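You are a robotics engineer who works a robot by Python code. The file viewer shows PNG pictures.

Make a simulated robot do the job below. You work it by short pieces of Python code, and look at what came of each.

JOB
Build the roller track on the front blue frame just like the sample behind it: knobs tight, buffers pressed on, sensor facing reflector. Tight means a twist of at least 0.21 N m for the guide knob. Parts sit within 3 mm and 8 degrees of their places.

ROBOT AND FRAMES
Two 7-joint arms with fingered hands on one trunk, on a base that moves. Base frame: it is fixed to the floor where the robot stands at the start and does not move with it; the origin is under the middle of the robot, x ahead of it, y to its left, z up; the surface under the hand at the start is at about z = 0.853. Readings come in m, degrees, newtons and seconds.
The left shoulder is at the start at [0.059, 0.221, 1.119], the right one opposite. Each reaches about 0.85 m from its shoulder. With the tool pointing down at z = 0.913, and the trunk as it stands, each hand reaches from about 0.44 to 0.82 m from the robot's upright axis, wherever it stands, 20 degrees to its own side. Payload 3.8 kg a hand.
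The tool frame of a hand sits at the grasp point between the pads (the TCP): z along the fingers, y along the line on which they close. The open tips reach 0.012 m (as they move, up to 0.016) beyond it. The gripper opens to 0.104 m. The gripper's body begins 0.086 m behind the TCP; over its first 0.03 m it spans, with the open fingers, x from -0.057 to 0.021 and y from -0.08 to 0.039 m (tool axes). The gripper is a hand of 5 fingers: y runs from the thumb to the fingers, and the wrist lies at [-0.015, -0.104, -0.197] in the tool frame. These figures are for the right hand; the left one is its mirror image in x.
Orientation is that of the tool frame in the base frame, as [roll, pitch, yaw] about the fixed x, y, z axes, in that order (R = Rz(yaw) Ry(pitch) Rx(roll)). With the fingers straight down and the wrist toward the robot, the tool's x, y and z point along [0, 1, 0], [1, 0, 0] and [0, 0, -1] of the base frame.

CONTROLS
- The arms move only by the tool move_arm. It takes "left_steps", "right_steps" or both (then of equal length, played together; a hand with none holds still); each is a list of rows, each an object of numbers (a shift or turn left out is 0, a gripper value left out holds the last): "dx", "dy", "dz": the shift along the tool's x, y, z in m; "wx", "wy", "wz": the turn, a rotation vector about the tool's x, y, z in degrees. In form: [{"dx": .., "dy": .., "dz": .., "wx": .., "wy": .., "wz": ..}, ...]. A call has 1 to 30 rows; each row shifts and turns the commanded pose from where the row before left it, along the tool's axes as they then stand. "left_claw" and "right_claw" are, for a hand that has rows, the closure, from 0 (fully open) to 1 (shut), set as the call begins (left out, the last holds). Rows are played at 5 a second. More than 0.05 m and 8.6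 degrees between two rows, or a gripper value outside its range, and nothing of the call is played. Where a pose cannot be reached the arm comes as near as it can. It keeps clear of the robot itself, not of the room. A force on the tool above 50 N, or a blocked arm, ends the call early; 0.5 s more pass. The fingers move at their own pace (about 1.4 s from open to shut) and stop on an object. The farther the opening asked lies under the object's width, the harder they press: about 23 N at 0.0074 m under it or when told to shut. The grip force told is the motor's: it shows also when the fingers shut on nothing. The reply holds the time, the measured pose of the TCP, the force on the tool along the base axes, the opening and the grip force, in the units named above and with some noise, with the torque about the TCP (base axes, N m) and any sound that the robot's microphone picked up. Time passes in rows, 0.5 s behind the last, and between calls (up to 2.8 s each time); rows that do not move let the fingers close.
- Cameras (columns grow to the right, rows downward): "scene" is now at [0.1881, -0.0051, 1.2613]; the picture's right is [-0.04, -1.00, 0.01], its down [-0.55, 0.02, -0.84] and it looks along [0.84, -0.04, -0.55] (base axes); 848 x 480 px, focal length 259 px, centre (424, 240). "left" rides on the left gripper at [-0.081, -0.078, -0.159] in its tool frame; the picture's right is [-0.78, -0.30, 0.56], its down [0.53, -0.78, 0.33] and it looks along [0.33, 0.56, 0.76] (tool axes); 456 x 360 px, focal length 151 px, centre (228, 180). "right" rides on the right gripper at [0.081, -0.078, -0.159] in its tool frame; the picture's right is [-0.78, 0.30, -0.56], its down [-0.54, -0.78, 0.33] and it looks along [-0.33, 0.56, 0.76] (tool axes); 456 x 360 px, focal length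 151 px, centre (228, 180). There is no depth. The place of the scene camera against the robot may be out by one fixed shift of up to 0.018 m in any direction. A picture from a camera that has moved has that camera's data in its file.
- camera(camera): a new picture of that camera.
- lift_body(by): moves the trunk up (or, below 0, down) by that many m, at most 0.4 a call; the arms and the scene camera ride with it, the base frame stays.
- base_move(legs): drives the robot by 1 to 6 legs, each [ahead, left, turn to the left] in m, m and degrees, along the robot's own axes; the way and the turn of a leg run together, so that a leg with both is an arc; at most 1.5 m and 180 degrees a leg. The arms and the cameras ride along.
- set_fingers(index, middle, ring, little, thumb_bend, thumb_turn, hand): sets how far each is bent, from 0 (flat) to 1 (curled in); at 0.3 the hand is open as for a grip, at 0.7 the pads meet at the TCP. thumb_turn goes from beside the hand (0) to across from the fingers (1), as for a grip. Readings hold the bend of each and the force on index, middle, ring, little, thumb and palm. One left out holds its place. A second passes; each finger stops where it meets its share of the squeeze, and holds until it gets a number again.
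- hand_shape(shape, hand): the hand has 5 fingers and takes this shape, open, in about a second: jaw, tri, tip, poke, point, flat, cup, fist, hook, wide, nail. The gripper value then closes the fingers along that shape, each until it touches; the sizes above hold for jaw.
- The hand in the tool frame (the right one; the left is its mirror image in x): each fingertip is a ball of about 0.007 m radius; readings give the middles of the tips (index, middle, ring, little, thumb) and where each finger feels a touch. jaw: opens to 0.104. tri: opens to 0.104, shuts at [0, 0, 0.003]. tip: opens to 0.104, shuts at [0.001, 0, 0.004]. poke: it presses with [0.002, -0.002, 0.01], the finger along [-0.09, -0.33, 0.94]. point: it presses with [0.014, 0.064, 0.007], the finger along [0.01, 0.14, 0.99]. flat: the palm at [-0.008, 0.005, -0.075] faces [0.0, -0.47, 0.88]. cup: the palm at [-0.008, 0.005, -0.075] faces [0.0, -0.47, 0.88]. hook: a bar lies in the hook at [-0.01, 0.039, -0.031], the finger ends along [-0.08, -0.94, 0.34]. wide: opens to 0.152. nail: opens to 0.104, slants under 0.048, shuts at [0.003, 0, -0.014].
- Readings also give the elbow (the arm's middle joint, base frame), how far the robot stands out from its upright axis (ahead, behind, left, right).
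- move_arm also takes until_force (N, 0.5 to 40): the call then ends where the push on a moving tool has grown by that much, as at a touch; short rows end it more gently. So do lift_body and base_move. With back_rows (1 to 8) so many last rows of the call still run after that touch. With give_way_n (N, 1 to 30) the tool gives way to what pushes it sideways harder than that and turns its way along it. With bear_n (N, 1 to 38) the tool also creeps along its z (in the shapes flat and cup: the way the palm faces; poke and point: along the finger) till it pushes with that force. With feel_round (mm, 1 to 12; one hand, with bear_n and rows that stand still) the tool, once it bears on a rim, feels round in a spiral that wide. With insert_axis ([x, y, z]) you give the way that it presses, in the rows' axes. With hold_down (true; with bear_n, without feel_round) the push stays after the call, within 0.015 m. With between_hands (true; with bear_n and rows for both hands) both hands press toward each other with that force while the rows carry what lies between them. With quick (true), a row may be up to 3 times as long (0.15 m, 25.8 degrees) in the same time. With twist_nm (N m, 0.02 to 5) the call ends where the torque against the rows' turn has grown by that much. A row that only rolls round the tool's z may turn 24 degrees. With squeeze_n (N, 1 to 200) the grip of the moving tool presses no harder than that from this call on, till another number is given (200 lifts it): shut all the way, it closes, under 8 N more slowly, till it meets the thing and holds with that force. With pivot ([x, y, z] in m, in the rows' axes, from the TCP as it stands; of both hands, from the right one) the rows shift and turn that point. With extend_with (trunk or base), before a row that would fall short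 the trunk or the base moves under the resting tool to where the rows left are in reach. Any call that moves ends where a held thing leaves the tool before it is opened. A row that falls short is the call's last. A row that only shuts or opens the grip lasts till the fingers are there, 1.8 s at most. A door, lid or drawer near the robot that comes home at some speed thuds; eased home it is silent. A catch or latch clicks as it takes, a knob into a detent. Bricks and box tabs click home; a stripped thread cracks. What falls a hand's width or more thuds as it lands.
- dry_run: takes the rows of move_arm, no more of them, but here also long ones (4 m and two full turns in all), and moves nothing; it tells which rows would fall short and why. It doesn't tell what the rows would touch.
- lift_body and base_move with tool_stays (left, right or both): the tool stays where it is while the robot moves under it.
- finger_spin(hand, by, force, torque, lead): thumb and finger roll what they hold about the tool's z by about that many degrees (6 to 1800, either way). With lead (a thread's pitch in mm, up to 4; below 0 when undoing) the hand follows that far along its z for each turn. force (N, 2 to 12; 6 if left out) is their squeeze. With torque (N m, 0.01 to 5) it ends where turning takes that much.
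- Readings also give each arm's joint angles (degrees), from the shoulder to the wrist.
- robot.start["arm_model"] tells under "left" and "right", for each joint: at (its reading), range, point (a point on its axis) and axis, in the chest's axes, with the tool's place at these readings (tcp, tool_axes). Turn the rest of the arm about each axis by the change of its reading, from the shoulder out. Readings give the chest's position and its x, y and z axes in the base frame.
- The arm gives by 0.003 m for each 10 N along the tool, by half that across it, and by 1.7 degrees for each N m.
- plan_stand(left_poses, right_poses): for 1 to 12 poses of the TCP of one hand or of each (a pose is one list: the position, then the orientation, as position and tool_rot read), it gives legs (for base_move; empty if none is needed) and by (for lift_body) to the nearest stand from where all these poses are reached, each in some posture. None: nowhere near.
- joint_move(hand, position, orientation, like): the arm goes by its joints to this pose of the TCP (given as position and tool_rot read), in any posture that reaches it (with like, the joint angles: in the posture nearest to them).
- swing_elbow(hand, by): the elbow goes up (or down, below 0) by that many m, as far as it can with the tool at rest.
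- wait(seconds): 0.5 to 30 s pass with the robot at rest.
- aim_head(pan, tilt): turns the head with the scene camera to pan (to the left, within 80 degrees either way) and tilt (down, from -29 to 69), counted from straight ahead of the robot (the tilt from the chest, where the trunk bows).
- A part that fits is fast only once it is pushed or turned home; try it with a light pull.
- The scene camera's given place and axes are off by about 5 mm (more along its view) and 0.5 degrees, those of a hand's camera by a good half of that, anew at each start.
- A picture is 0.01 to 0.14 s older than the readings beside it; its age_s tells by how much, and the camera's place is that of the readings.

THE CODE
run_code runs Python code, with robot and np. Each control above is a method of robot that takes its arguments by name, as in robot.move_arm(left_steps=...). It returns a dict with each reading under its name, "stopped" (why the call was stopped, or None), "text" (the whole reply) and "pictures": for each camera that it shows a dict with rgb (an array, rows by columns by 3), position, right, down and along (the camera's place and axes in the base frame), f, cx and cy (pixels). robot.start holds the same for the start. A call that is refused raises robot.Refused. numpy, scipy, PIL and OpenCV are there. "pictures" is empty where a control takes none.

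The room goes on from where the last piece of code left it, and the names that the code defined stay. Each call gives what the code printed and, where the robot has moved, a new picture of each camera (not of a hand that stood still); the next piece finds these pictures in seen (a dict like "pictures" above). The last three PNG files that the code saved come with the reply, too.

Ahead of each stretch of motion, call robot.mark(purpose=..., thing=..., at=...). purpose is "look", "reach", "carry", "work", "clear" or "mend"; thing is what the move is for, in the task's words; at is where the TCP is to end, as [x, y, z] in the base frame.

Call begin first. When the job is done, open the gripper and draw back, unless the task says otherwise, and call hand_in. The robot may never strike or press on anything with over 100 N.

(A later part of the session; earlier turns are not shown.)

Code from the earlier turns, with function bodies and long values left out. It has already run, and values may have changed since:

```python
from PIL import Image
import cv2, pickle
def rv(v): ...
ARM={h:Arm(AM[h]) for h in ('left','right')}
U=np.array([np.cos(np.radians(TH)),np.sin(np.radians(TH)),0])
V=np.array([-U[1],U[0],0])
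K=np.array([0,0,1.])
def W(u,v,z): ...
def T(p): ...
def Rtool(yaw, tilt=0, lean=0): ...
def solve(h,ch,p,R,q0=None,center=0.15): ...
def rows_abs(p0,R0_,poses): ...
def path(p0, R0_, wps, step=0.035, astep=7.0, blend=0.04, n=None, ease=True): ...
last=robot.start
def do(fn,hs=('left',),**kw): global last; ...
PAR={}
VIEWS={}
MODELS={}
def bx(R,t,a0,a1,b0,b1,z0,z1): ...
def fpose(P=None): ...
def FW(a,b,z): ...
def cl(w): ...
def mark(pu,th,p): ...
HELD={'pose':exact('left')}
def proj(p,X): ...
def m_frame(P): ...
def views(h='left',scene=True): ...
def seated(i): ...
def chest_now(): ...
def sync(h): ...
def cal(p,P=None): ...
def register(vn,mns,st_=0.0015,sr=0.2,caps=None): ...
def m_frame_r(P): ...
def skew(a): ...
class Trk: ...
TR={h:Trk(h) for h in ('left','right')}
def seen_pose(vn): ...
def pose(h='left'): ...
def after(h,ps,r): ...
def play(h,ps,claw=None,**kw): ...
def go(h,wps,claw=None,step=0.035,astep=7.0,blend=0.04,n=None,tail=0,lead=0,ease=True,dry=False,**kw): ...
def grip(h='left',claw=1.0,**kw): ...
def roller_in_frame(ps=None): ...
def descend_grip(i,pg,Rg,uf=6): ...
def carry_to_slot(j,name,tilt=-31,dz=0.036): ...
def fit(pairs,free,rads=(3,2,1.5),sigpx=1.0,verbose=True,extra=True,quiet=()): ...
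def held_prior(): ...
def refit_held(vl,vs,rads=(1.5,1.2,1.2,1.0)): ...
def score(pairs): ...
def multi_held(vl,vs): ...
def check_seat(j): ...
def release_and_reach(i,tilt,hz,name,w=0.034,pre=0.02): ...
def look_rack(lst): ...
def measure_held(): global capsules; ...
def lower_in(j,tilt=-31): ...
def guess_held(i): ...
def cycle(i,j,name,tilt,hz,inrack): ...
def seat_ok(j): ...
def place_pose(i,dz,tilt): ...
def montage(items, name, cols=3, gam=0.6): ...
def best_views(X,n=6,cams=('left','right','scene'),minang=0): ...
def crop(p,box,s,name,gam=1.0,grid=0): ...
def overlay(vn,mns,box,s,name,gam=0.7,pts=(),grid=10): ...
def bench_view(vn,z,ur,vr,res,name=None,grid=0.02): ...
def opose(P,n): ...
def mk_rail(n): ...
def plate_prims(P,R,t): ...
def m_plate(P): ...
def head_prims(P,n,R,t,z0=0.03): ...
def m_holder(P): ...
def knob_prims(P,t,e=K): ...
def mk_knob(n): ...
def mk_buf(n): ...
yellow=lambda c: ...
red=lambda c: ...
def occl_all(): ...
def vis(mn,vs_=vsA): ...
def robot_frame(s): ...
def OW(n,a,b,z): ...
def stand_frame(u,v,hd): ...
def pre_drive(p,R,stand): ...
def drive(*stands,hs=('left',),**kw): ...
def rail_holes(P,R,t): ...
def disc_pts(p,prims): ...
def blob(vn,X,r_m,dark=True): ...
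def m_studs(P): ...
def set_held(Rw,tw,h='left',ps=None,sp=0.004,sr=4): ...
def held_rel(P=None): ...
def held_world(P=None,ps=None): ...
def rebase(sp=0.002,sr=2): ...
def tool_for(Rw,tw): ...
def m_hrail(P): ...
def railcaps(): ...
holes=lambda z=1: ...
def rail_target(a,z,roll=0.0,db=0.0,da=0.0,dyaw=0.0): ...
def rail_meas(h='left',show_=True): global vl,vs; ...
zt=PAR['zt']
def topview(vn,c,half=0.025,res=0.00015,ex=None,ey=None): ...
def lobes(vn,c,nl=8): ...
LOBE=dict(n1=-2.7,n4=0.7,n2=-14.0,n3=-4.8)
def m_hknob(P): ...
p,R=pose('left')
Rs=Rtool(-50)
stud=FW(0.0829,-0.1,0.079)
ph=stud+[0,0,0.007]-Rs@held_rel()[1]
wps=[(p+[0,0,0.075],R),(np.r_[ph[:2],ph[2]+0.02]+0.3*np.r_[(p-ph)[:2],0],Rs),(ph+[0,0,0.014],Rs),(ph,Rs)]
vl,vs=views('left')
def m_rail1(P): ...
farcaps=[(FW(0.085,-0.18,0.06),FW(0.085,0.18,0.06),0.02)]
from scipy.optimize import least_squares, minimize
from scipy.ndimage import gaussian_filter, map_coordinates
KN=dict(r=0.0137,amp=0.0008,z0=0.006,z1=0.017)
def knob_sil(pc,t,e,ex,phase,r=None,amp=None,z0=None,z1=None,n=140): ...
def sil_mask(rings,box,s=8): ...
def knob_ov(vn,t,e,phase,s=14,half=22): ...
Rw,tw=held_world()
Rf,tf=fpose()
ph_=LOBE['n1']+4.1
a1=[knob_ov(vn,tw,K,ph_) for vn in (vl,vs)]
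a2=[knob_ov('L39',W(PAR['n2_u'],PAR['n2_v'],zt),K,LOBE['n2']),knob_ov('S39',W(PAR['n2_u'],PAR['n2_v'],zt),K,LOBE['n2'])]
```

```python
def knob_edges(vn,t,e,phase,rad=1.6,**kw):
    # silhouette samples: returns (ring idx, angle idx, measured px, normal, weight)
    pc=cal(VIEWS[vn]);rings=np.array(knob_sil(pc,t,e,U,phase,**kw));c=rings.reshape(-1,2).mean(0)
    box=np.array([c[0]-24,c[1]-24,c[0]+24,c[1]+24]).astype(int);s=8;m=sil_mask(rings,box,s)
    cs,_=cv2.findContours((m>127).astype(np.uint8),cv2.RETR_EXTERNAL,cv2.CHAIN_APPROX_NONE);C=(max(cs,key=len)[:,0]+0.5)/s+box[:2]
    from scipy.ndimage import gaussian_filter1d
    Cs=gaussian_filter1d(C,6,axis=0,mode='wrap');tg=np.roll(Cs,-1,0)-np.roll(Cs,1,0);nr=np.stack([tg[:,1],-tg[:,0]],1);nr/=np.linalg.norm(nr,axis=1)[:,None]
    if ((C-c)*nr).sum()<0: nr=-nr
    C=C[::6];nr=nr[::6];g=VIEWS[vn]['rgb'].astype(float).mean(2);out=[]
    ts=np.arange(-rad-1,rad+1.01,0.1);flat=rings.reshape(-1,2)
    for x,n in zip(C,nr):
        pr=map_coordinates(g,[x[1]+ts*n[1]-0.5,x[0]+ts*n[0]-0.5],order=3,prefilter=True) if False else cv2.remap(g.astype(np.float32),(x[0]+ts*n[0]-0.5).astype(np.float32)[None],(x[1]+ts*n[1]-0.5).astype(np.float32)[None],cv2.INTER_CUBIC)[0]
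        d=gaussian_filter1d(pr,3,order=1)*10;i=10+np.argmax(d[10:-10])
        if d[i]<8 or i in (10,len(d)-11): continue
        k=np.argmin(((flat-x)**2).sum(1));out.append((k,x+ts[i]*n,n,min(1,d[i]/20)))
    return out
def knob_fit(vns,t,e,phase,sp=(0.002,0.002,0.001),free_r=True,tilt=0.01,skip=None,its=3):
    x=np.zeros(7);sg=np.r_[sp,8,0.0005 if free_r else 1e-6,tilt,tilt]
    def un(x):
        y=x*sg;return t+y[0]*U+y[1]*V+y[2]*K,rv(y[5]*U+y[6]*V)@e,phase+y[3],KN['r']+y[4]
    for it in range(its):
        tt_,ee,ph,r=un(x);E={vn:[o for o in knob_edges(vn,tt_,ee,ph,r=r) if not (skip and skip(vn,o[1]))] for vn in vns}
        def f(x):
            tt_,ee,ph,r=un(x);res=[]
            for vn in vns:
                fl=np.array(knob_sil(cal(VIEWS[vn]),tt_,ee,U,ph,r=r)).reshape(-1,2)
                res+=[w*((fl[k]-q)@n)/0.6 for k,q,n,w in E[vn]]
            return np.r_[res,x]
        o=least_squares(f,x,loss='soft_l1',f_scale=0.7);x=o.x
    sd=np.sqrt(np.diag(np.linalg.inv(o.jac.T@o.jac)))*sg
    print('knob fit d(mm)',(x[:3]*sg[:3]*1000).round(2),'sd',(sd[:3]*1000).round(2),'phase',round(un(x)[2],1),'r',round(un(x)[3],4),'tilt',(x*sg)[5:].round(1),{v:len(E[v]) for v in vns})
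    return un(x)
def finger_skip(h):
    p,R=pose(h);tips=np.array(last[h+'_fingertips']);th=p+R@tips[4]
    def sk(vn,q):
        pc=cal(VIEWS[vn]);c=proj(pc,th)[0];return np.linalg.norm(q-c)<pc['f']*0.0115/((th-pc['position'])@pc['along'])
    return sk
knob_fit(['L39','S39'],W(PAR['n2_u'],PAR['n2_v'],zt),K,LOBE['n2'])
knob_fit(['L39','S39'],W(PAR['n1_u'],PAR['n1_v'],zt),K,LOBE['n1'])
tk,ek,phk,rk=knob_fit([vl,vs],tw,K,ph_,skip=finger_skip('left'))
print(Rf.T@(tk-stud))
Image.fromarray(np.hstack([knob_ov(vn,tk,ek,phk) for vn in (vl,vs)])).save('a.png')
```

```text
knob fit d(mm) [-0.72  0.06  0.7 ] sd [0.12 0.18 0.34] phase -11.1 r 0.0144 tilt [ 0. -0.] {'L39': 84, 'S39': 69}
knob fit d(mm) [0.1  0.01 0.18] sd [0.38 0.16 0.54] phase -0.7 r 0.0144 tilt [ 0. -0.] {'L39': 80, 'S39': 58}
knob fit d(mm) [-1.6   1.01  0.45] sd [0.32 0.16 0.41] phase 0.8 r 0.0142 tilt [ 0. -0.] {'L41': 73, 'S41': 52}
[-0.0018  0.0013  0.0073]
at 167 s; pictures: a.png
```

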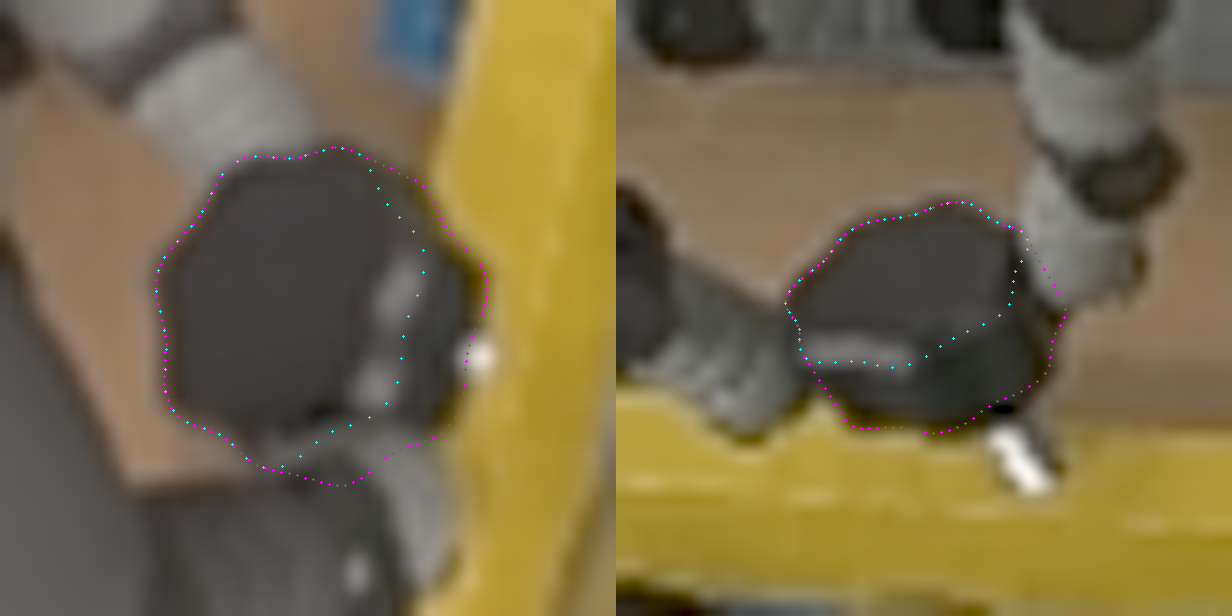

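```python
KN['r']=0.0143
set_held(np.eye(3),tk,'left',sp=0.001,sr=2)
p,R=pose('left')
pa=p+(stud+[0,0,0.003]-tk)*[0.9,0.9,1];pb=pa-[0,0,0.012]
ps=[(pa,R)]+path(pa,R,[(pb,R)],n=8,ease=False)
r=play('left',ps,until_force=3)
def knob_meas(h,stud,ph0,caps=None):
    global vl,vs,tk,ek,phk
    vl,vs=views(h);HELD['pose']=pose(h);Rw,tw=held_world();Rf,tf=fpose()
    caps=caps or farcaps
    register(vl,['frameR'],caps=caps);register(vs,['frameR'],caps=caps)
    tk,ek,phk,rk=knob_fit([vl,vs],tw,K,ph0,skip=finger_skip(h),free_r=False,tilt=3)
    print('knob vs stud top',(Rf.T@(tk-stud)*1000).round(1),'tracker says',(Rf.T@(tw-stud)*1000).round(1))
    Image.fromarray(np.hstack([knob_ov(vn,tk,ek,phk) for vn in (vl,vs)])).save('a.png')
knob_meas('left',stud,phk)
```

```text
t 169.0 stopped: stopped in row 9 (left hand): the force on the tool changed by as much as was asked; the commanded pose now lies on the row's line, as far along as the tool got
left uvz [0.6207 0.1107 0.9443] rpy [180.0, 0.1, 47.5] F [-0.1, -0.3, 1.1] Tq [-0.04, -0.06, 0.01] w 0.0253 g 11.8 ff [12.0, 0.1, 0.0, 0.1, 12.0, 0.0]
   q [101.3, 118.3, -87.0, 131.7, 107.9, -59.8, -26.4] elbow [0.26  0.325 1.119]
   extra {'left_touch': [[0.0007, 0.016, 0.0039], None, None, None, [0.0, -0.0133, 0.0032]], "left joints allow a turn about the tool's z of": [170.0, -30.0], 'stopped in row 9 (left hand)': "the force on the tool changed by as much as was asked; the commanded pose now lies on the row's line, as far along as the tool got"}
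   trk [0.6206 0.1111 0.9433] innov [-0.3 -0.6 -0.9] [-0.05  0.05 -0.17]
L42/frameR n684 0.43;
vL42_tx 0.0004(0.0005), vL42_rx 0.1938(0.1239), vL42_ty -0.0006(0.0005), vL42_ry 0.0376(0.1309), vL42_tz 0.0009(0.0003), vL42_rz 0.1280(0.0546)
S42/frameR n836 0.24;
vS42_tx -0.0001(0.0008), vS42_rx -0.0199(0.0918), vS42_ty 0.0006(0.0006), vS42_ry -0.0513(0.1063), vS42_tz -0.0008(0.0007), vS42_rz 0.0117(0.0492)
knob fit d(mm) [0.14 0.39 0.86] sd [0.51 0.44 0.34] phase 3.9 r 0.0143 tilt [ 4.6 -3. ] {'L42': 71, 'S42': 54}
knob vs stud top [-0.1  0.3 -2.6] tracker says [-0.3 -0.1 -3.4]
at 169 s; pictures: scene, left, a.png
```

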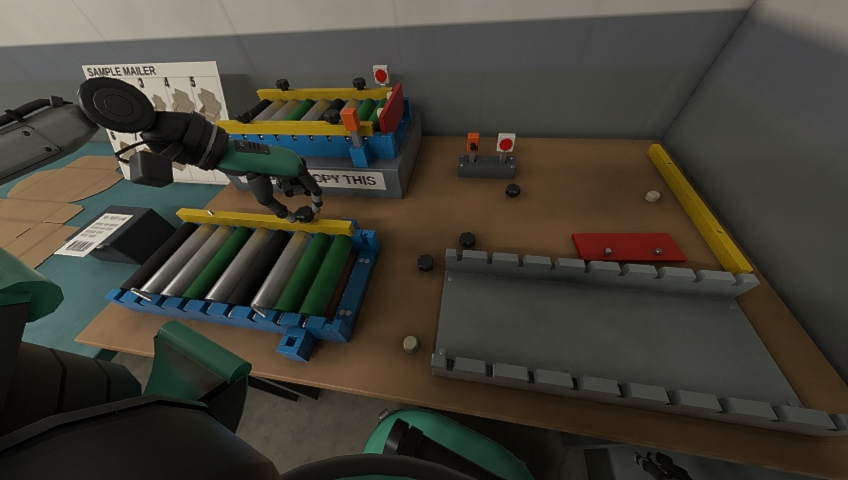

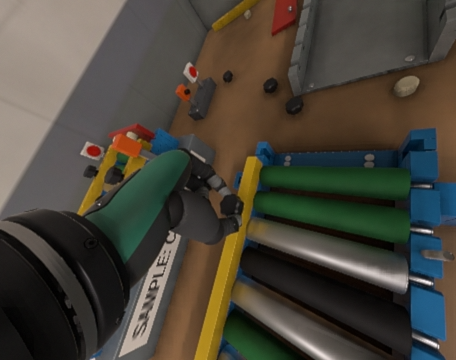

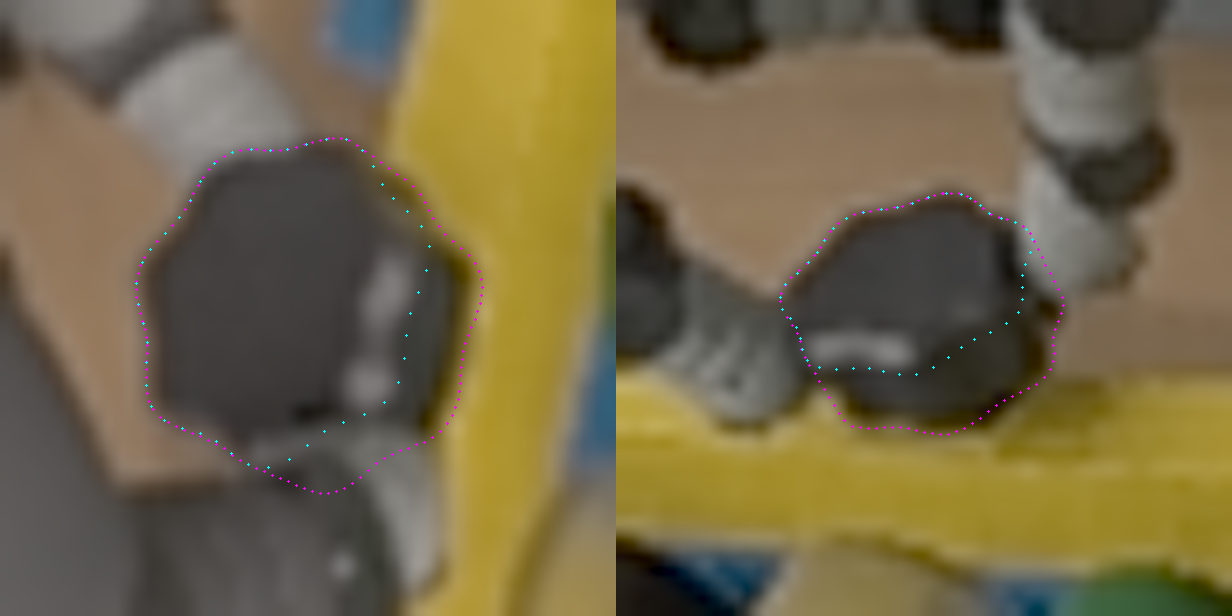

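```python
p,R=pose('left');mark('work','guide knob',p-[0,0,0.006])
r=do('finger_spin',hand='left',by=360,lead=1.0,torque=0.3,force=6);print(r['text'][:600]);print(r['left_fingertips'])
TR['left'].reset();print(T(pose('left')[0]))
knob_meas('left',stud,phk)
```

```text
t 191.5 stopped: None
left uvz [0.6206 0.1114 0.9414] rpy [-179.9, 0.1, 47.5] F [-0.5, 0.1, 0.3] Tq [-0.02, -0.02, -0.03] w 0.0329 g 0.0 ff [0.1, 0.1, 0.1, 0.0, 0.0, 0.0]
   q [101.2, 118.2, -87.1, 131.6, 107.8, -59.7, -26.5] elbow [0.26  0.325 1.119]
   extra {'fingers rolled': 359.0, 'strokes': 11}
clock: 191.5
left_position: [0.6001, 0.1936, 0.9414]
left_tool_rot: [-179.9, 0.1, 47.5]
left_force: [-0.5, 0.1, 0.3]
left_ft_torque: [-0.02, -0.02, -0.03]
left_grip_width: 0.0329
left_grasp_force: 0.0
left_shape: tip
left_bend: [0.56, 0.96, 0.97, 0.99, 0.59, 1.0]
left_finger forces: [0.1, 0.1, 0.1, 0.0, 0.0, 0.0]
left_fingertips: [[-0.0012, 0.0249, 0.0043], [0.0084, -0.0037, -0.0514], [0.0248, -0.0069, -0.059], [0.0358, -0.0074, -0.0661], [0.0006, -0.0232, 0.0026]]
left_joint angles: [101.2, 118.2, -87.1, 131.6, 107.8, -59.7, -26.5]
left_elbow: [0.2139, 0.3573, 1.1192]
right_position: [0.4039,
[[-0.0012, 0.0249, 0.0043], [0.0084, -0.0037, -0.0514], [0.0248, -0.0069, -0.059], [0.0358, -0.0074, -0.0661], [0.0006, -0.0232, 0.0026]]
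[0.6206 0.1115 0.9417]
L43/frameR n675 0.48;
vL43_tx 0.0005(0.0005), vL43_rx 0.1838(0.1273), vL43_ty -0.0013(0.0005), vL43_ry 0.0668(0.1277), vL43_tz 0.0002(0.0003), vL43_rz 0.0873(0.0546)
S43/frameR n829 0.24;
vS43_tx -0.0001(0.0008), vS43_rx -0.0073(0.0914), vS43_ty 0.0005(0.0006), vS43_ry -0.0475(0.1070), vS43_tz -0.0008(0.0007), vS43_rz 0.0143(0.0494)
knob fit d(mm) [ 0.96 -0.66  0.93] sd [0.49 0.39 0.3 ] phase 6.9 r 0.0143 tilt [ 2.  -4.7] {'L43': 81, 'S43': 61}
knob vs stud top [ 0.7 -0.4 -4.1] tracker says [-0.2  0.3 -5.1]
at 191 s; pictures: scene, left, a.png
```

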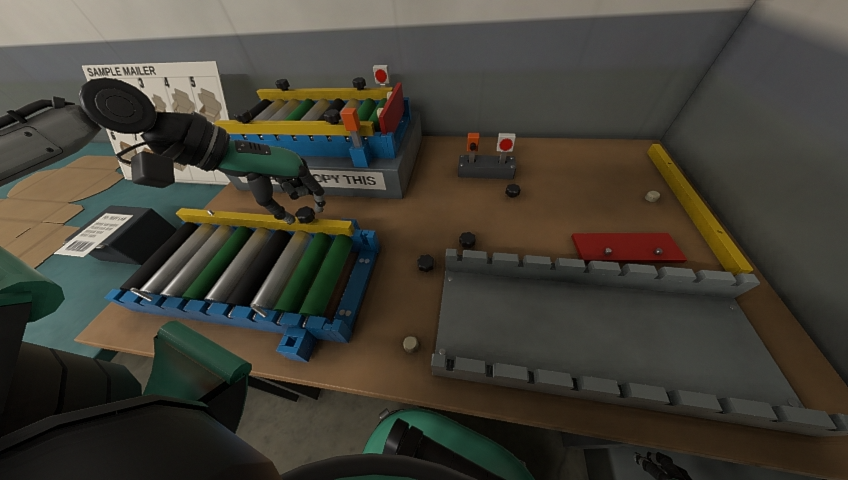

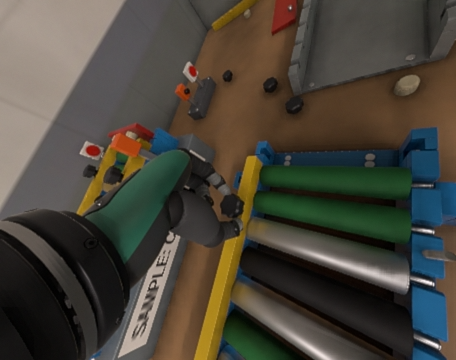

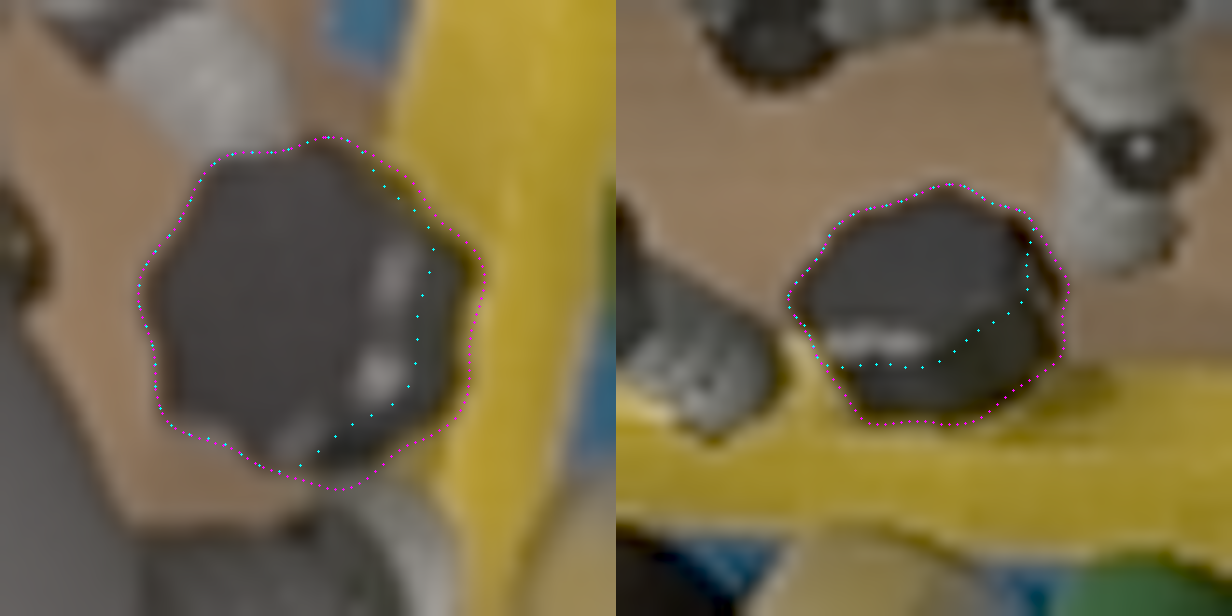

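```python
r=do('finger_spin',hand='left',by=1440,lead=1.5,torque=0.3,force=6);print([l for l in r['text'].split('\n') if not l.startswith(('left_','right_'))]);print(r['left_fingertips'])
TR['left'].reset();print(T(pose('left')[0]))
def knob_meas(h,stud,ph0=None,caps=None,z0=None):
    global vl,vs,tk,ek,phk
    vl,vs=views(h);HELD['pose']=pose(h);Rw,tw=held_world();Rf,tf=fpose()
    caps=caps or farcaps
    register(vl,['frameR'],caps=caps);register(vs,['frameR'],caps=caps)
    if ph0 is None:
        best=[]
        for ph in range(0,51,6):
            E=[(o,np.array(knob_sil(cal(VIEWS[vn]),tw,K,U,ph)).reshape(-1,2)) for vn in (vl,vs) for o in knob_edges(vn,tw,K,ph)[::3]]
            d=np.array([(fl[o[0]]-o[1])@o[2] for o,fl in E]);best.append((np.mean(np.abs(d-np.median(d))),ph))
        ph0=min(best)[1]
    tk,ek,phk,rk=knob_fit([vl,vs],tw,K,ph0,skip=finger_skip(h),free_r=False,sp=(0.001,0.001,0.002))
    print('knob vs stud top',(Rf.T@(tk-stud)*1000).round(1),'tracker says',(Rf.T@(tw-stud)*1000).round(1))
    Image.fromarray(np.hstack([knob_ov(vn,tk,ek,phk) for vn in (vl,vs)])).save('a.png')
knob_meas('left',stud)
```

```text
t 261.6 stopped: the grip shut on nothing
left uvz [0.6151 0.085  0.9428] rpy [179.8, -0.5, -127.0] F [-0.4, -0.9, 0.6] Tq [0.02, 0.01, -0.03] w 0.0 g 9.5 ff [0.0, 0.1, 0.1, 0.0, 0.0, 0.1]
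   q [142.0, 66.1, -133.8, 116.6, 111.0, -115.4, -166.5] elbow [0.483 0.257 1.195]
   extra {'left_mean force': [-2.76, -2.85, 0.61], 'right_mean force': [0.1, 0.11, -0.03], 'fingers rolled': 1016.0, 'strokes': 26}
['clock: 261.6', 'trunk travel left (down, up): [-0.201, 0.255]', 'robot x, y, heading: [0.2126, -0.1362, -6.3]', 'stands out: [0.495, 0.378, 0.556, 0.352]', 'chest position: [0.2338, -0.1396, 1.125]', 'chest axes: [[0.9785, -0.1099, -0.1743], [0.1117, 0.9937, 0.0003], [0.1732, -0.0197, 0.9847]]', 'head pan, tilt: [24.0, 41.9]', 'fingers rolled: 1016.0', 'strokes: 26', 'stopped: the grip shut on nothing']
[[-0.0024, 0.0032, 0.0037], [0.0091, -0.0022, -0.0584], [0.0244, -0.0048, -0.0654], [0.0365, -0.0063, -0.0697], [0.001, -0.005, 0.0026]]
[0.6146 0.0845 0.9426]
L44/frameR n319 0.14;
vL44_tx -0.0005(0.0005), vL44_rx 0.1169(0.1230), vL44_ty 0.0025(0.0006), vL44_ry 0.0933(0.1442), vL44_tz -0.0002(0.0008), vL44_rz -0.0835(0.0704)
S44/frameR n645 0.25;
vS44_tx -0.0001(0.0008), vS44_rx -0.0094(0.1193), vS44_ty 0.0007(0.0008), vS44_ry -0.0179(0.1100), vS44_tz -0.0007(0.0008), vS44_rz -0.0009(0.0731)
knob fit d(mm) [0.3  0.38 1.87] sd [0.3  0.27 0.34] phase 13.3 r 0.0143 tilt [ 0. -0.] {'L44': 33, 'S44': 28}
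knob vs stud top [ -5.3 -26.2  -2.4] tracker says [ -5.6 -26.6  -4.2]
at 262 s; pictures: scene, left, a.png
```

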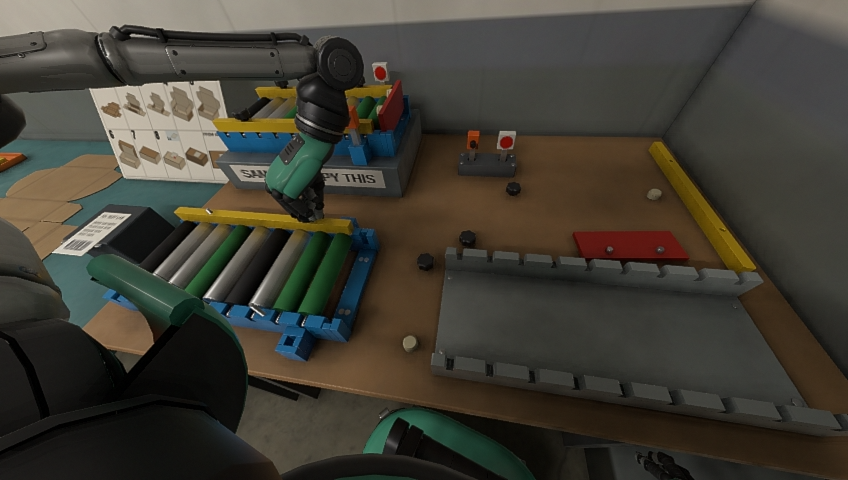

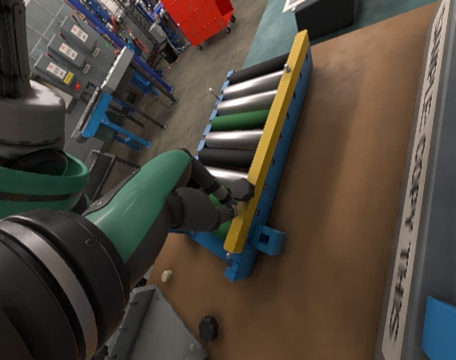

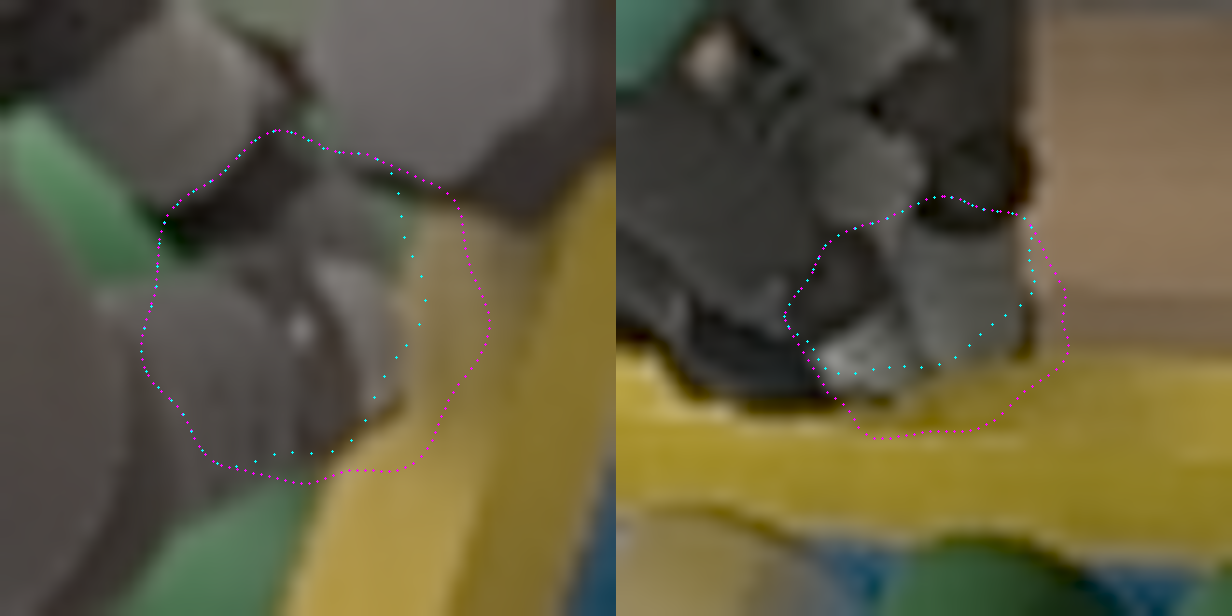

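```python
print(r['text'])
a=knob_ov(vl,stud-[0,0,0.009],K,0);b=knob_ov(vs,stud-[0,0,0.009],K,0)
Image.fromarray(np.hstack([a,b])).save('a.png')
overlay(vl,['frameR','rail1'],np.array([170,20,330,290]),5,'b.png')
overlay(vs,['frameR','rail1'],np.array([100,50,460,380]),4,'c.png')
```

```text
clock: 261.6
left_position: [0.5982, 0.1667, 0.9428]
left_tool_rot: [179.8, -0.5, -127.0]
left_force: [-0.4, -0.9, 0.6]
left_mean force: [-2.76, -2.85, 0.61]
left_ft_torque: [0.02, 0.01, -0.03]
left_grip_width: 0.0
left_grasp_force: 9.5
left_shape: tip
left_bend: [0.68, 1.0, 1.0, 1.0, 0.7, 1.0]
left_finger forces: [0.0, 0.1, 0.1, 0.0, 0.0, 0.1]
left_fingertips: [[-0.0024, 0.0032, 0.0037], [0.0091, -0.0022, -0.0584], [0.0244, -0.0048, -0.0654], [0.0365, -0.0063, -0.0697], [0.001, -0.005, 0.0026]]
left_joint angles: [142.0, 66.1, -133.8, 116.6, 111.0, -115.4, -166.5]
left_elbow: [0.4446, 0.3198, 1.1952]
right_position: [0.4039, -0.4507, 0.6006]
right_tool_rot: [180.0, 0.0, 83.6]
right_force: [0.7, -0.3, -0.1]
right_mean force: [0.1, 0.11, -0.03]
right_ft_torque: [0.01, 0.0, -0.01]
right_grip_width: 0.1035
right_grasp_force: 0.0
right_shape: jaw
right_bend: [0.3, 0.3, 0.3, 0.3, 0.3, 0.97]
right_finger forces: [0.0, 0.0, 0.0, 0.0, 0.0, 0.1]
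right_fingertips: [[0.0054, 0.0587, 0.0031], [-0.0114, 0.0585, 0.0044], [-0.028, 0.0597, 0.0004], [-0.0435, 0.0578, -0.0196], [0.0007, -0.0579, 0.0015]]
right_joint angles: [-49.8, 11.9, 10.9, 126.0, 18.8, -30.5, -3.2]
right_elbow: [0.008, -0.4061, 0.9485]
trunk travel left (down, up): [-0.201, 0.255]
robot x, y, heading: [0.2126, -0.1362, -6.3]
stands out: [0.495, 0.378, 0.556, 0.352]
chest position: [0.2338, -0.1396, 1.125]
chest axes: [[0.9785, -0.1099, -0.1743], [0.1117, 0.9937, 0.0003], [0.1732, -0.0197, 0.9847]]
head pan, tilt: [24.0, 41.9]
fingers rolled: 1016.0
strokes: 26
stopped: the grip shut on nothing
at 262 s; pictures: a.png, b.png, c.png
```

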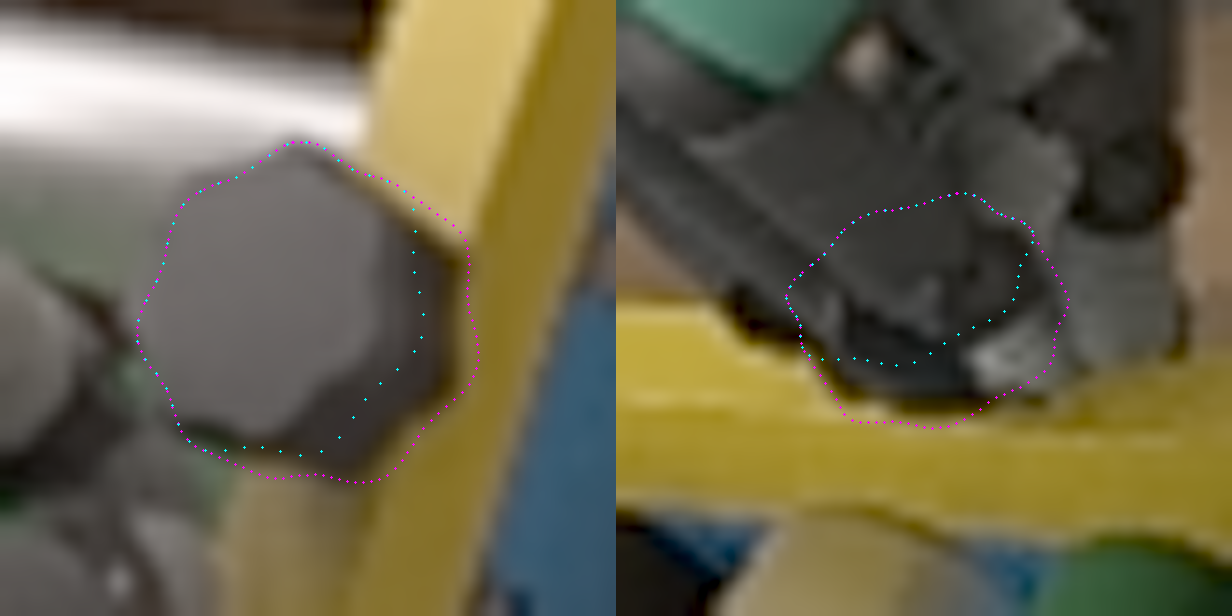

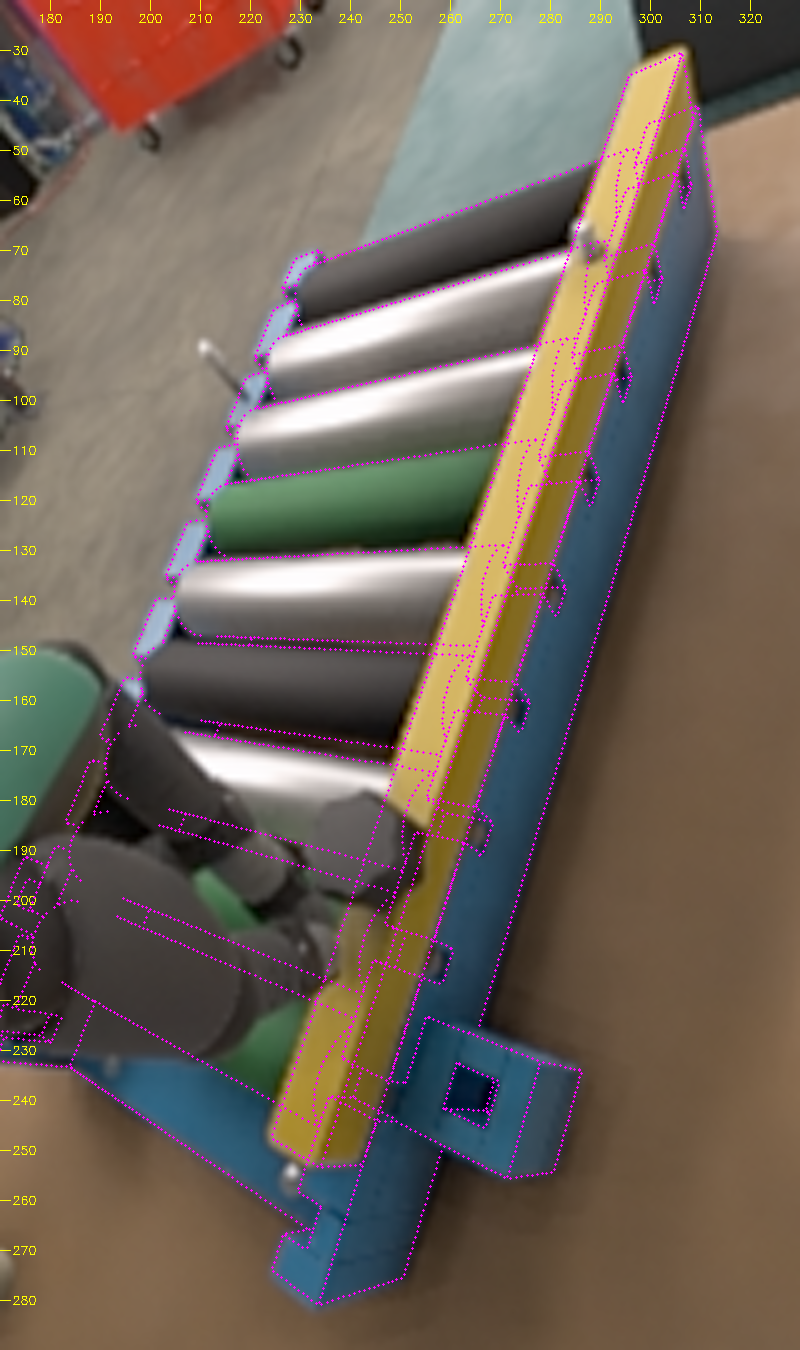

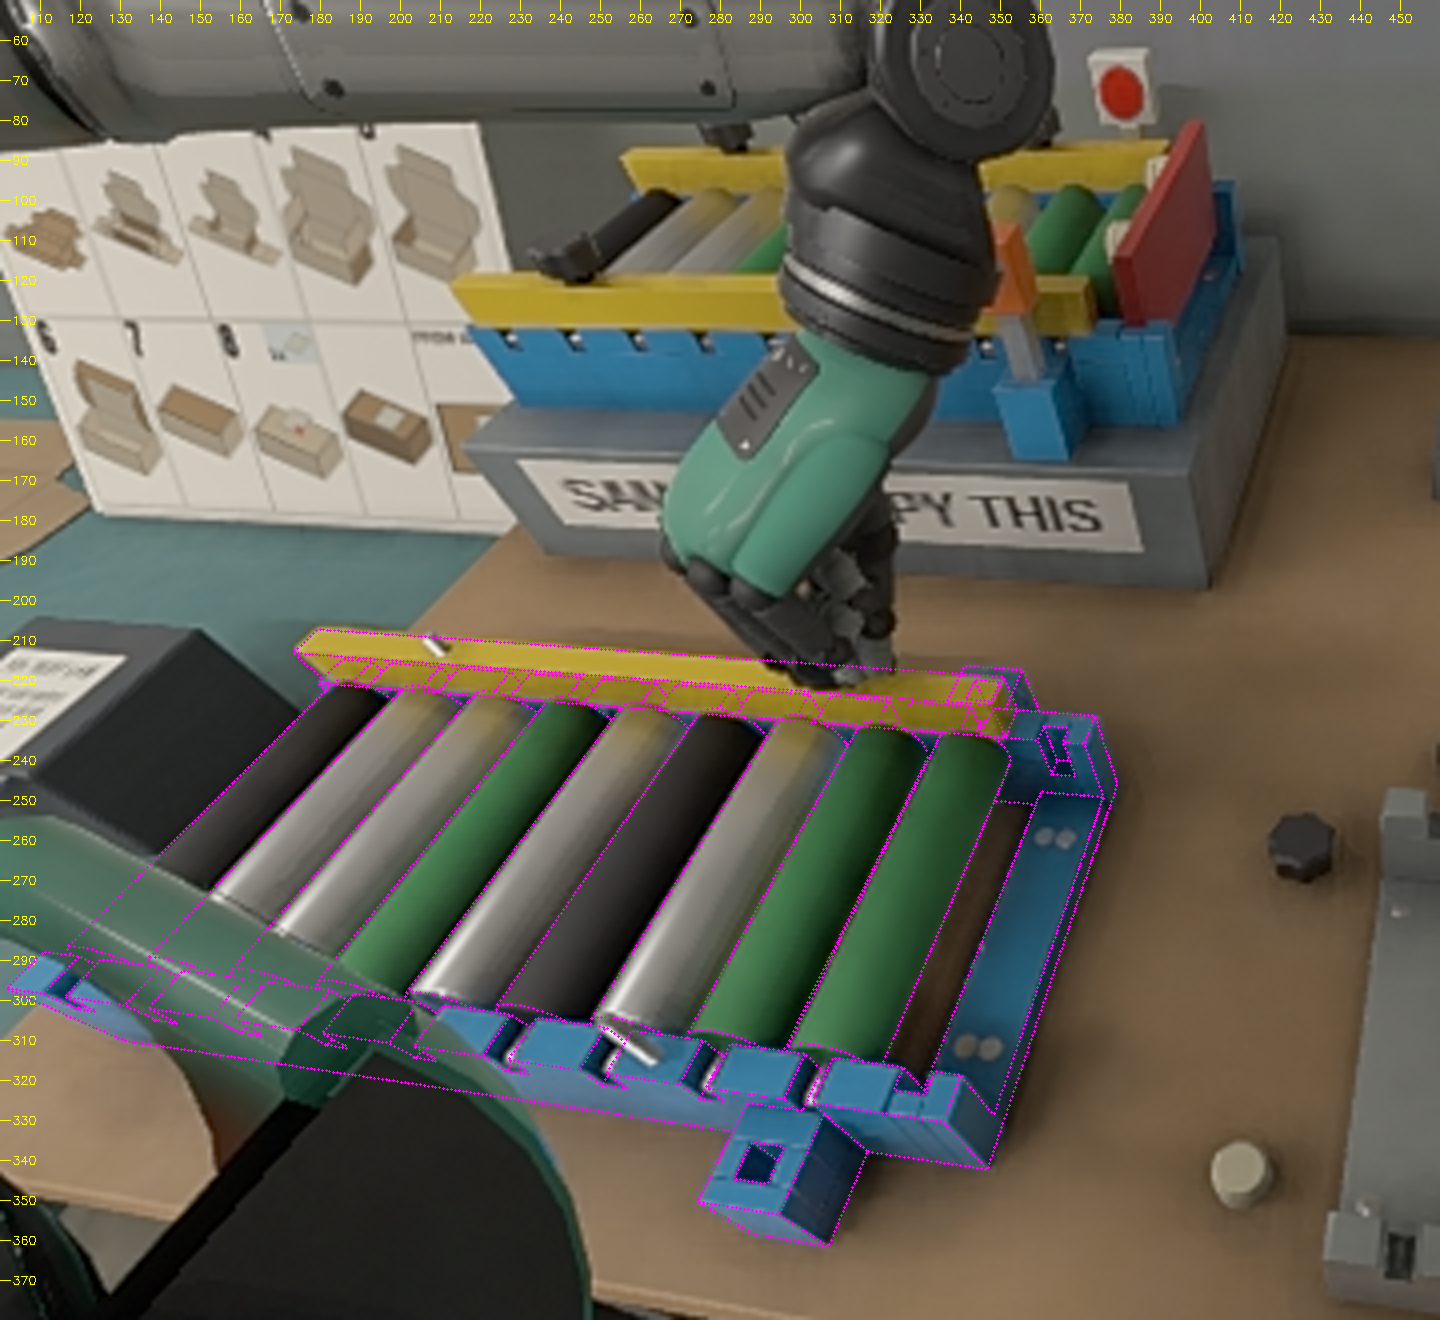

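```python
Rf,tf=fpose()
def best_phase(vns,t,skip=None):
    best=[]
    for ph in range(0,51,4):
        E=[(o,np.array(knob_sil(cal(VIEWS[vn]),t,K,U,ph)).reshape(-1,2)) for vn in vns for o in knob_edges(vn,t,K,ph)[::2] if not(skip and skip(vn,o[1]))]
        d=np.array([(fl[o[0]]-o[1])@o[2] for o,fl in E]);best.append((np.mean(np.abs(d-np.median(d)))/len(d)**0.5,ph))
    return min(best)[1]
for vns,z0,ph in ((['L42','S42'],-0.003,3),(['L43','S43'],-0.004,6),(['L44'],-0.006,-3)):
    t_,e_,ph_,r_=knob_fit(vns,stud+[0,0,z0],K,ph,free_r=True,sp=(0.0003,0.0003,0.003));print(vns,(Rf.T@(t_-stud)*1000).round(1))
a=knob_ov('L44',t_,K,ph_)
# sample knob for comparison of hub gap
pcs=cal(VIEWS['L38'])
b=crop(cal(VIEWS['L35']),np.array([170,30,225,85]),11,None,0.6)
c=crop(cal(VIEWS['S44']),np.array([285,195,335,245]),12,None,0.5)
H=616
pad=lambda x:np.pad(x,((0,H-x.shape[0]),(0,0),(0,0)))
Image.fromarray(np.hstack([pad(a),pad(b),pad(c)])).save('a.png')
print(ARM['left'].rng)
```

```text
knob fit d(mm) [-0.76 -0.55  0.67] sd [0.28 0.15 0.36] phase 1.4 r 0.0143 tilt [ 0. -0.] {'L42': 83, 'S42': 66}
['L42', 'S42'] [-0.8 -0.5 -2.3]
knob fit d(mm) [-0.24 -0.82  0.16] sd [0.22 0.13 0.3 ] phase 6.6 r 0.0143 tilt [ 0. -0.] {'L43': 95, 'S43': 69}
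['L43', 'S43'] [-0.2 -0.8 -3.8]
knob fit d(mm) [-0.   -0.19 -0.65] sd [0.29 0.15 0.55] phase -8.0 r 0.0143 tilt [0. 0.] {'L44': 73}
['L44'] [-0.  -0.2 -6.7]
[[ -66.  170.]
 [ -23.  147.]
 [-147.  147.]
 [   2.  144.]
 [-164.  164.]
 [-115.  115.]
 [-172.  172.]]
at 262 s; pictures: a.png
```

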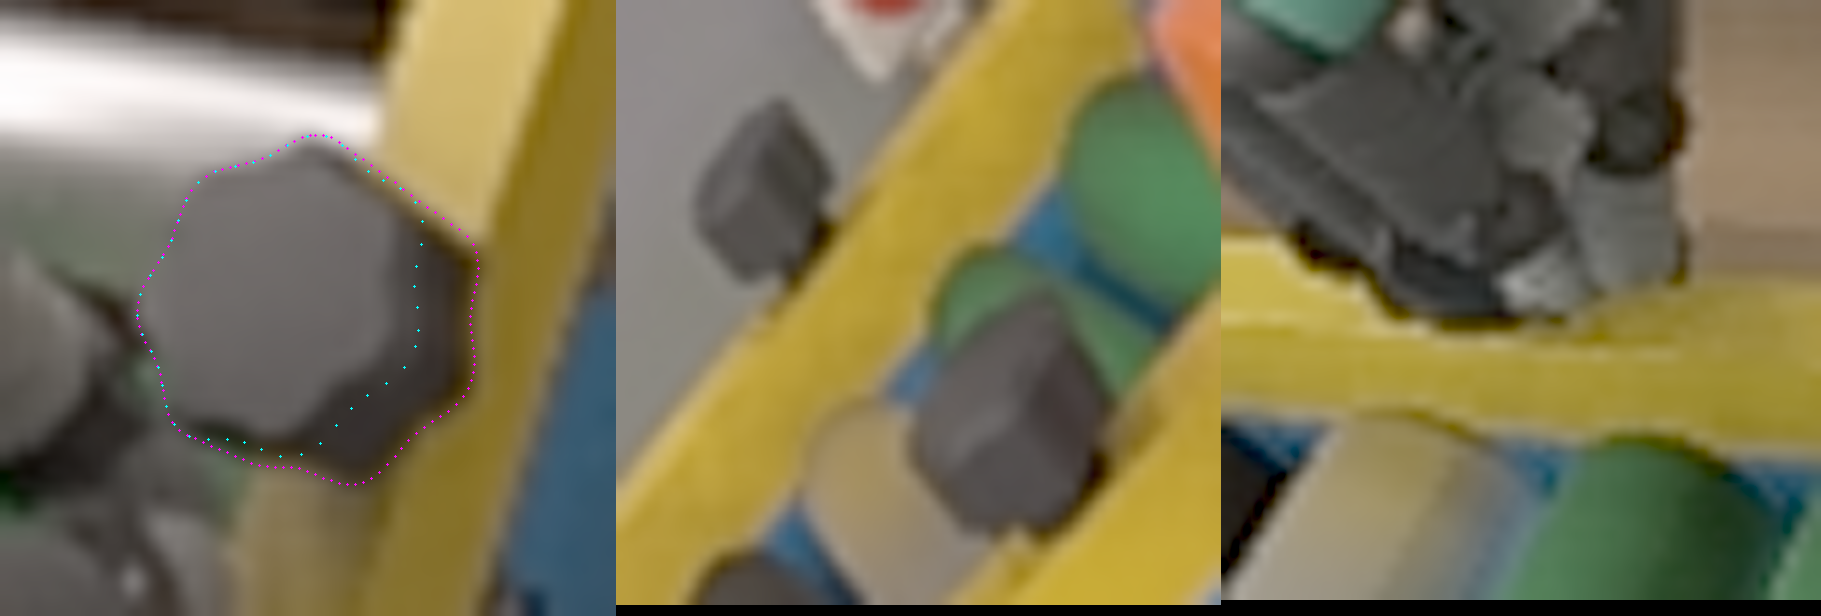

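```python
p,R=pose('left')
def yaw_of(R): y=R[:,1];return np.degrees(np.arctan2(y@V,y@U))
print(yaw_of(R))
pk=stud+[0,0,0.0075]
up=pk+[0,0,0.035]
wps=[(p+R@[0.004,0,-0.028],R),(up,Rtool(-160)),(up,Rtool(-90)),(up-[0,0,0.005],Rtool(-38)),(pk,Rtool(-35))]
ps=path(p,R,wps,step=0.02,astep=8.2,blend=0.01,ease=False)
# then the test turn
ps2=[(pk,Rtool(-35-a)) for a in np.arange(8,121,8)]
print(len(ps),robot.dry_run(left_steps=rows_abs(p,R,ps))['text'])
q=np.array(last['left_joint angles'])
for pp,RR in (ps+ps2)[::2]:
    q,err,mar,pts=solve('left',chest_now(),pp,RR,q,center=0.05);print(round(yaw_of(RR)),q.round(0),np.round(err,4),round(mar))
```

```text
135.3102658357744
26 every row is in reach
left fingertips at the last pose, as now bent (base frame): [[0.602, 0.191, 0.935], [0.602, 0.203, 0.993], [0.607, 0.219, 1.0], [0.611, 0.229, 1.007], [0.597, 0.199, 0.936]]
135 [ 149.   64. -139.  117.  115. -115. -167.] 0.0 0
148 [ 151.   64. -140.  113.  121. -115. -158.] 0.0 0
164 [ 150.   68. -140.  108.  125. -115. -147.] 0.0 0
-180 [ 146.   74. -134.  105.  127. -115. -134.] 0.0 0
-163 [ 130.   81. -114.  103.  128. -115. -119.] 0.0 0
-147 [ 113.   85.  -95.  103.  129. -111. -106.] 0.0 4
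-131 [ 104.   90.  -85.  105.  130. -104.  -94.] 0.0 11
-115 [ 98.  96. -79. 109. 130. -95. -83.] 0.0 20
-99 [ 95. 102. -77. 113. 130. -86. -72.] 0.0 29
-82 [ 95. 108. -77. 119. 127. -77. -59.] 0.0 25
-66 [ 96. 114. -78. 125. 121. -68. -44.] 0.0 19
-50 [ 95. 118. -78. 131. 113. -61. -26.] 0.0 13
-37 [ 93. 122. -77. 136. 103. -56.  -9.] 0.0 8
-43 [ 93. 121. -81. 135. 105. -54. -18.] 0.0 9
-59 [ 96. 116. -83. 128. 115. -60. -38.] 0.0 16
-75 [ 96. 111. -84. 122. 122. -69. -55.] 0.0 22
-91 [ 95. 105. -83. 116. 127. -77. -69.] 0.0 28
-107 [ 92. 100. -80. 111. 129. -86. -82.] 0.0 29
-123 [ 88.  94. -75. 107. 129. -95. -93.] 0.0 20
-139 [  86.   88.  -72.  105.  126. -104. -103.] 0.0 11
-155 [  87.   84.  -73.  104.  123. -112. -113.] 0.0 3
at 264 s; pictures: scene
```

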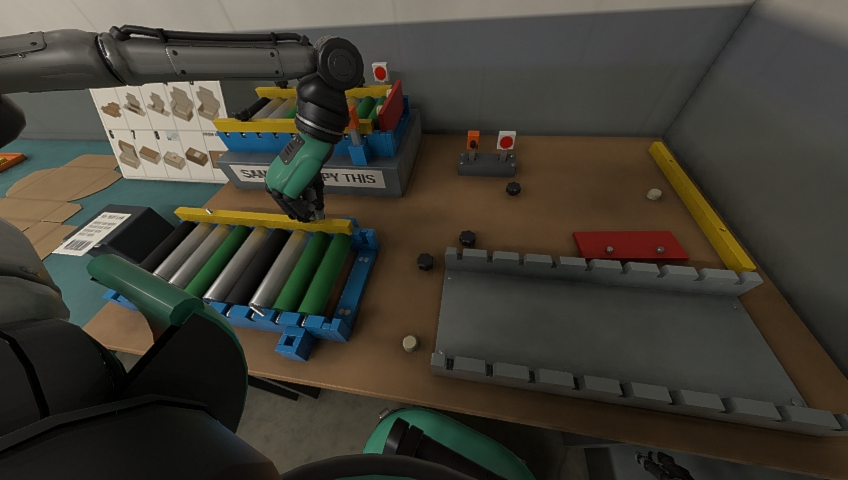

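```python
mark('mend','guide knob',pk)
wps=[(p+R@[0.004,0,-0.028],R),(up,Rtool(-160)),(up,Rtool(-90)),(up-[0,0,0.005],Rtool(-38)),(pk+[0,0,0.012],Rtool(-35))]
ps=path(p,R,wps,step=0.02,astep=8.2,blend=0.01,ease=False)
play('left',ps+[ps[-1]],cl(0.046))
vl,vs=views('left');register(vl,['frameR'],caps=farcaps);register(vs,['frameR'],caps=farcaps)
ph0=best_phase([vl,vs],stud-[0,0,0.007]);print(ph0)
t_,e_,phk,r_=knob_fit([vl,vs],stud-[0,0,0.007],K,ph0,free_r=True,sp=(0.0005,0.0005,0.003));print((Rf.T@(t_-stud)*1000).round(1))
Image.fromarray(np.hstack([knob_ov(vn,t_,K,phk) for vn in (vl,vs)])).save('a.png')
print(Rf.T@(seen_pose(vl)[0]-stud),Rf.T@(pose('left')[0]-stud),last['left_fingertips'])
```

```text
t 269.6 stopped: None
left uvz [0.6218 0.1121 0.952 ] rpy [-179.9, 0.0, 62.7] F [0.0, 0.0, 0.3] Tq [-0.05, 0.01, -0.02] w 0.0426 g 0.0 ff [0.0, 0.0, 0.0, 0.1, 0.0, 0.0]
   q [138.0, 123.8, -111.5, 137.0, 87.1, -75.6, -4.6] elbow [0.262 0.311 1.025]
   extra {"left joints allow a turn about the tool's z of": [190.0, -20.0]}
   trk [0.621  0.1115 0.9517] innov [ 1.3  0.6 -0.3] [0.06 0.08 0.  ]
L45/frameR n536 0.33;
vL45_tx 0.0009(0.0005), vL45_rx 0.0868(0.1364), vL45_ty 0.0005(0.0006), vL45_ry 0.0449(0.1320), vL45_tz -0.0001(0.0003), vL45_rz -0.0576(0.0555)
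S45/frameR n634 0.23;
vS45_tx -0.0002(0.0008), vS45_rx -0.0058(0.1202), vS45_ty 0.0004(0.0008), vS45_ry -0.0390(0.1096), vS45_tz -0.0007(0.0008), vS45_rz -0.0127(0.0746)
48
knob fit d(mm) [-0.32 -0.79  0.35] sd [0.26 0.15 0.38] phase 43.0 r 0.0142 tilt [ 0. -0.] {'L45': 91, 'S45': 68}
[-0.3 -0.8 -6.6]
[0.0021 0.0008 0.0187] [0.0006 0.0003 0.0194] [[0.0008, 0.0297, 0.0044], [0.0093, -0.0039, -0.0464], [0.0244, -0.0076, -0.0563], [0.037, -0.0083, -0.0626], [0.0, -0.0306, 0.0031]]
at 270 s; pictures: scene, left, a.png
```

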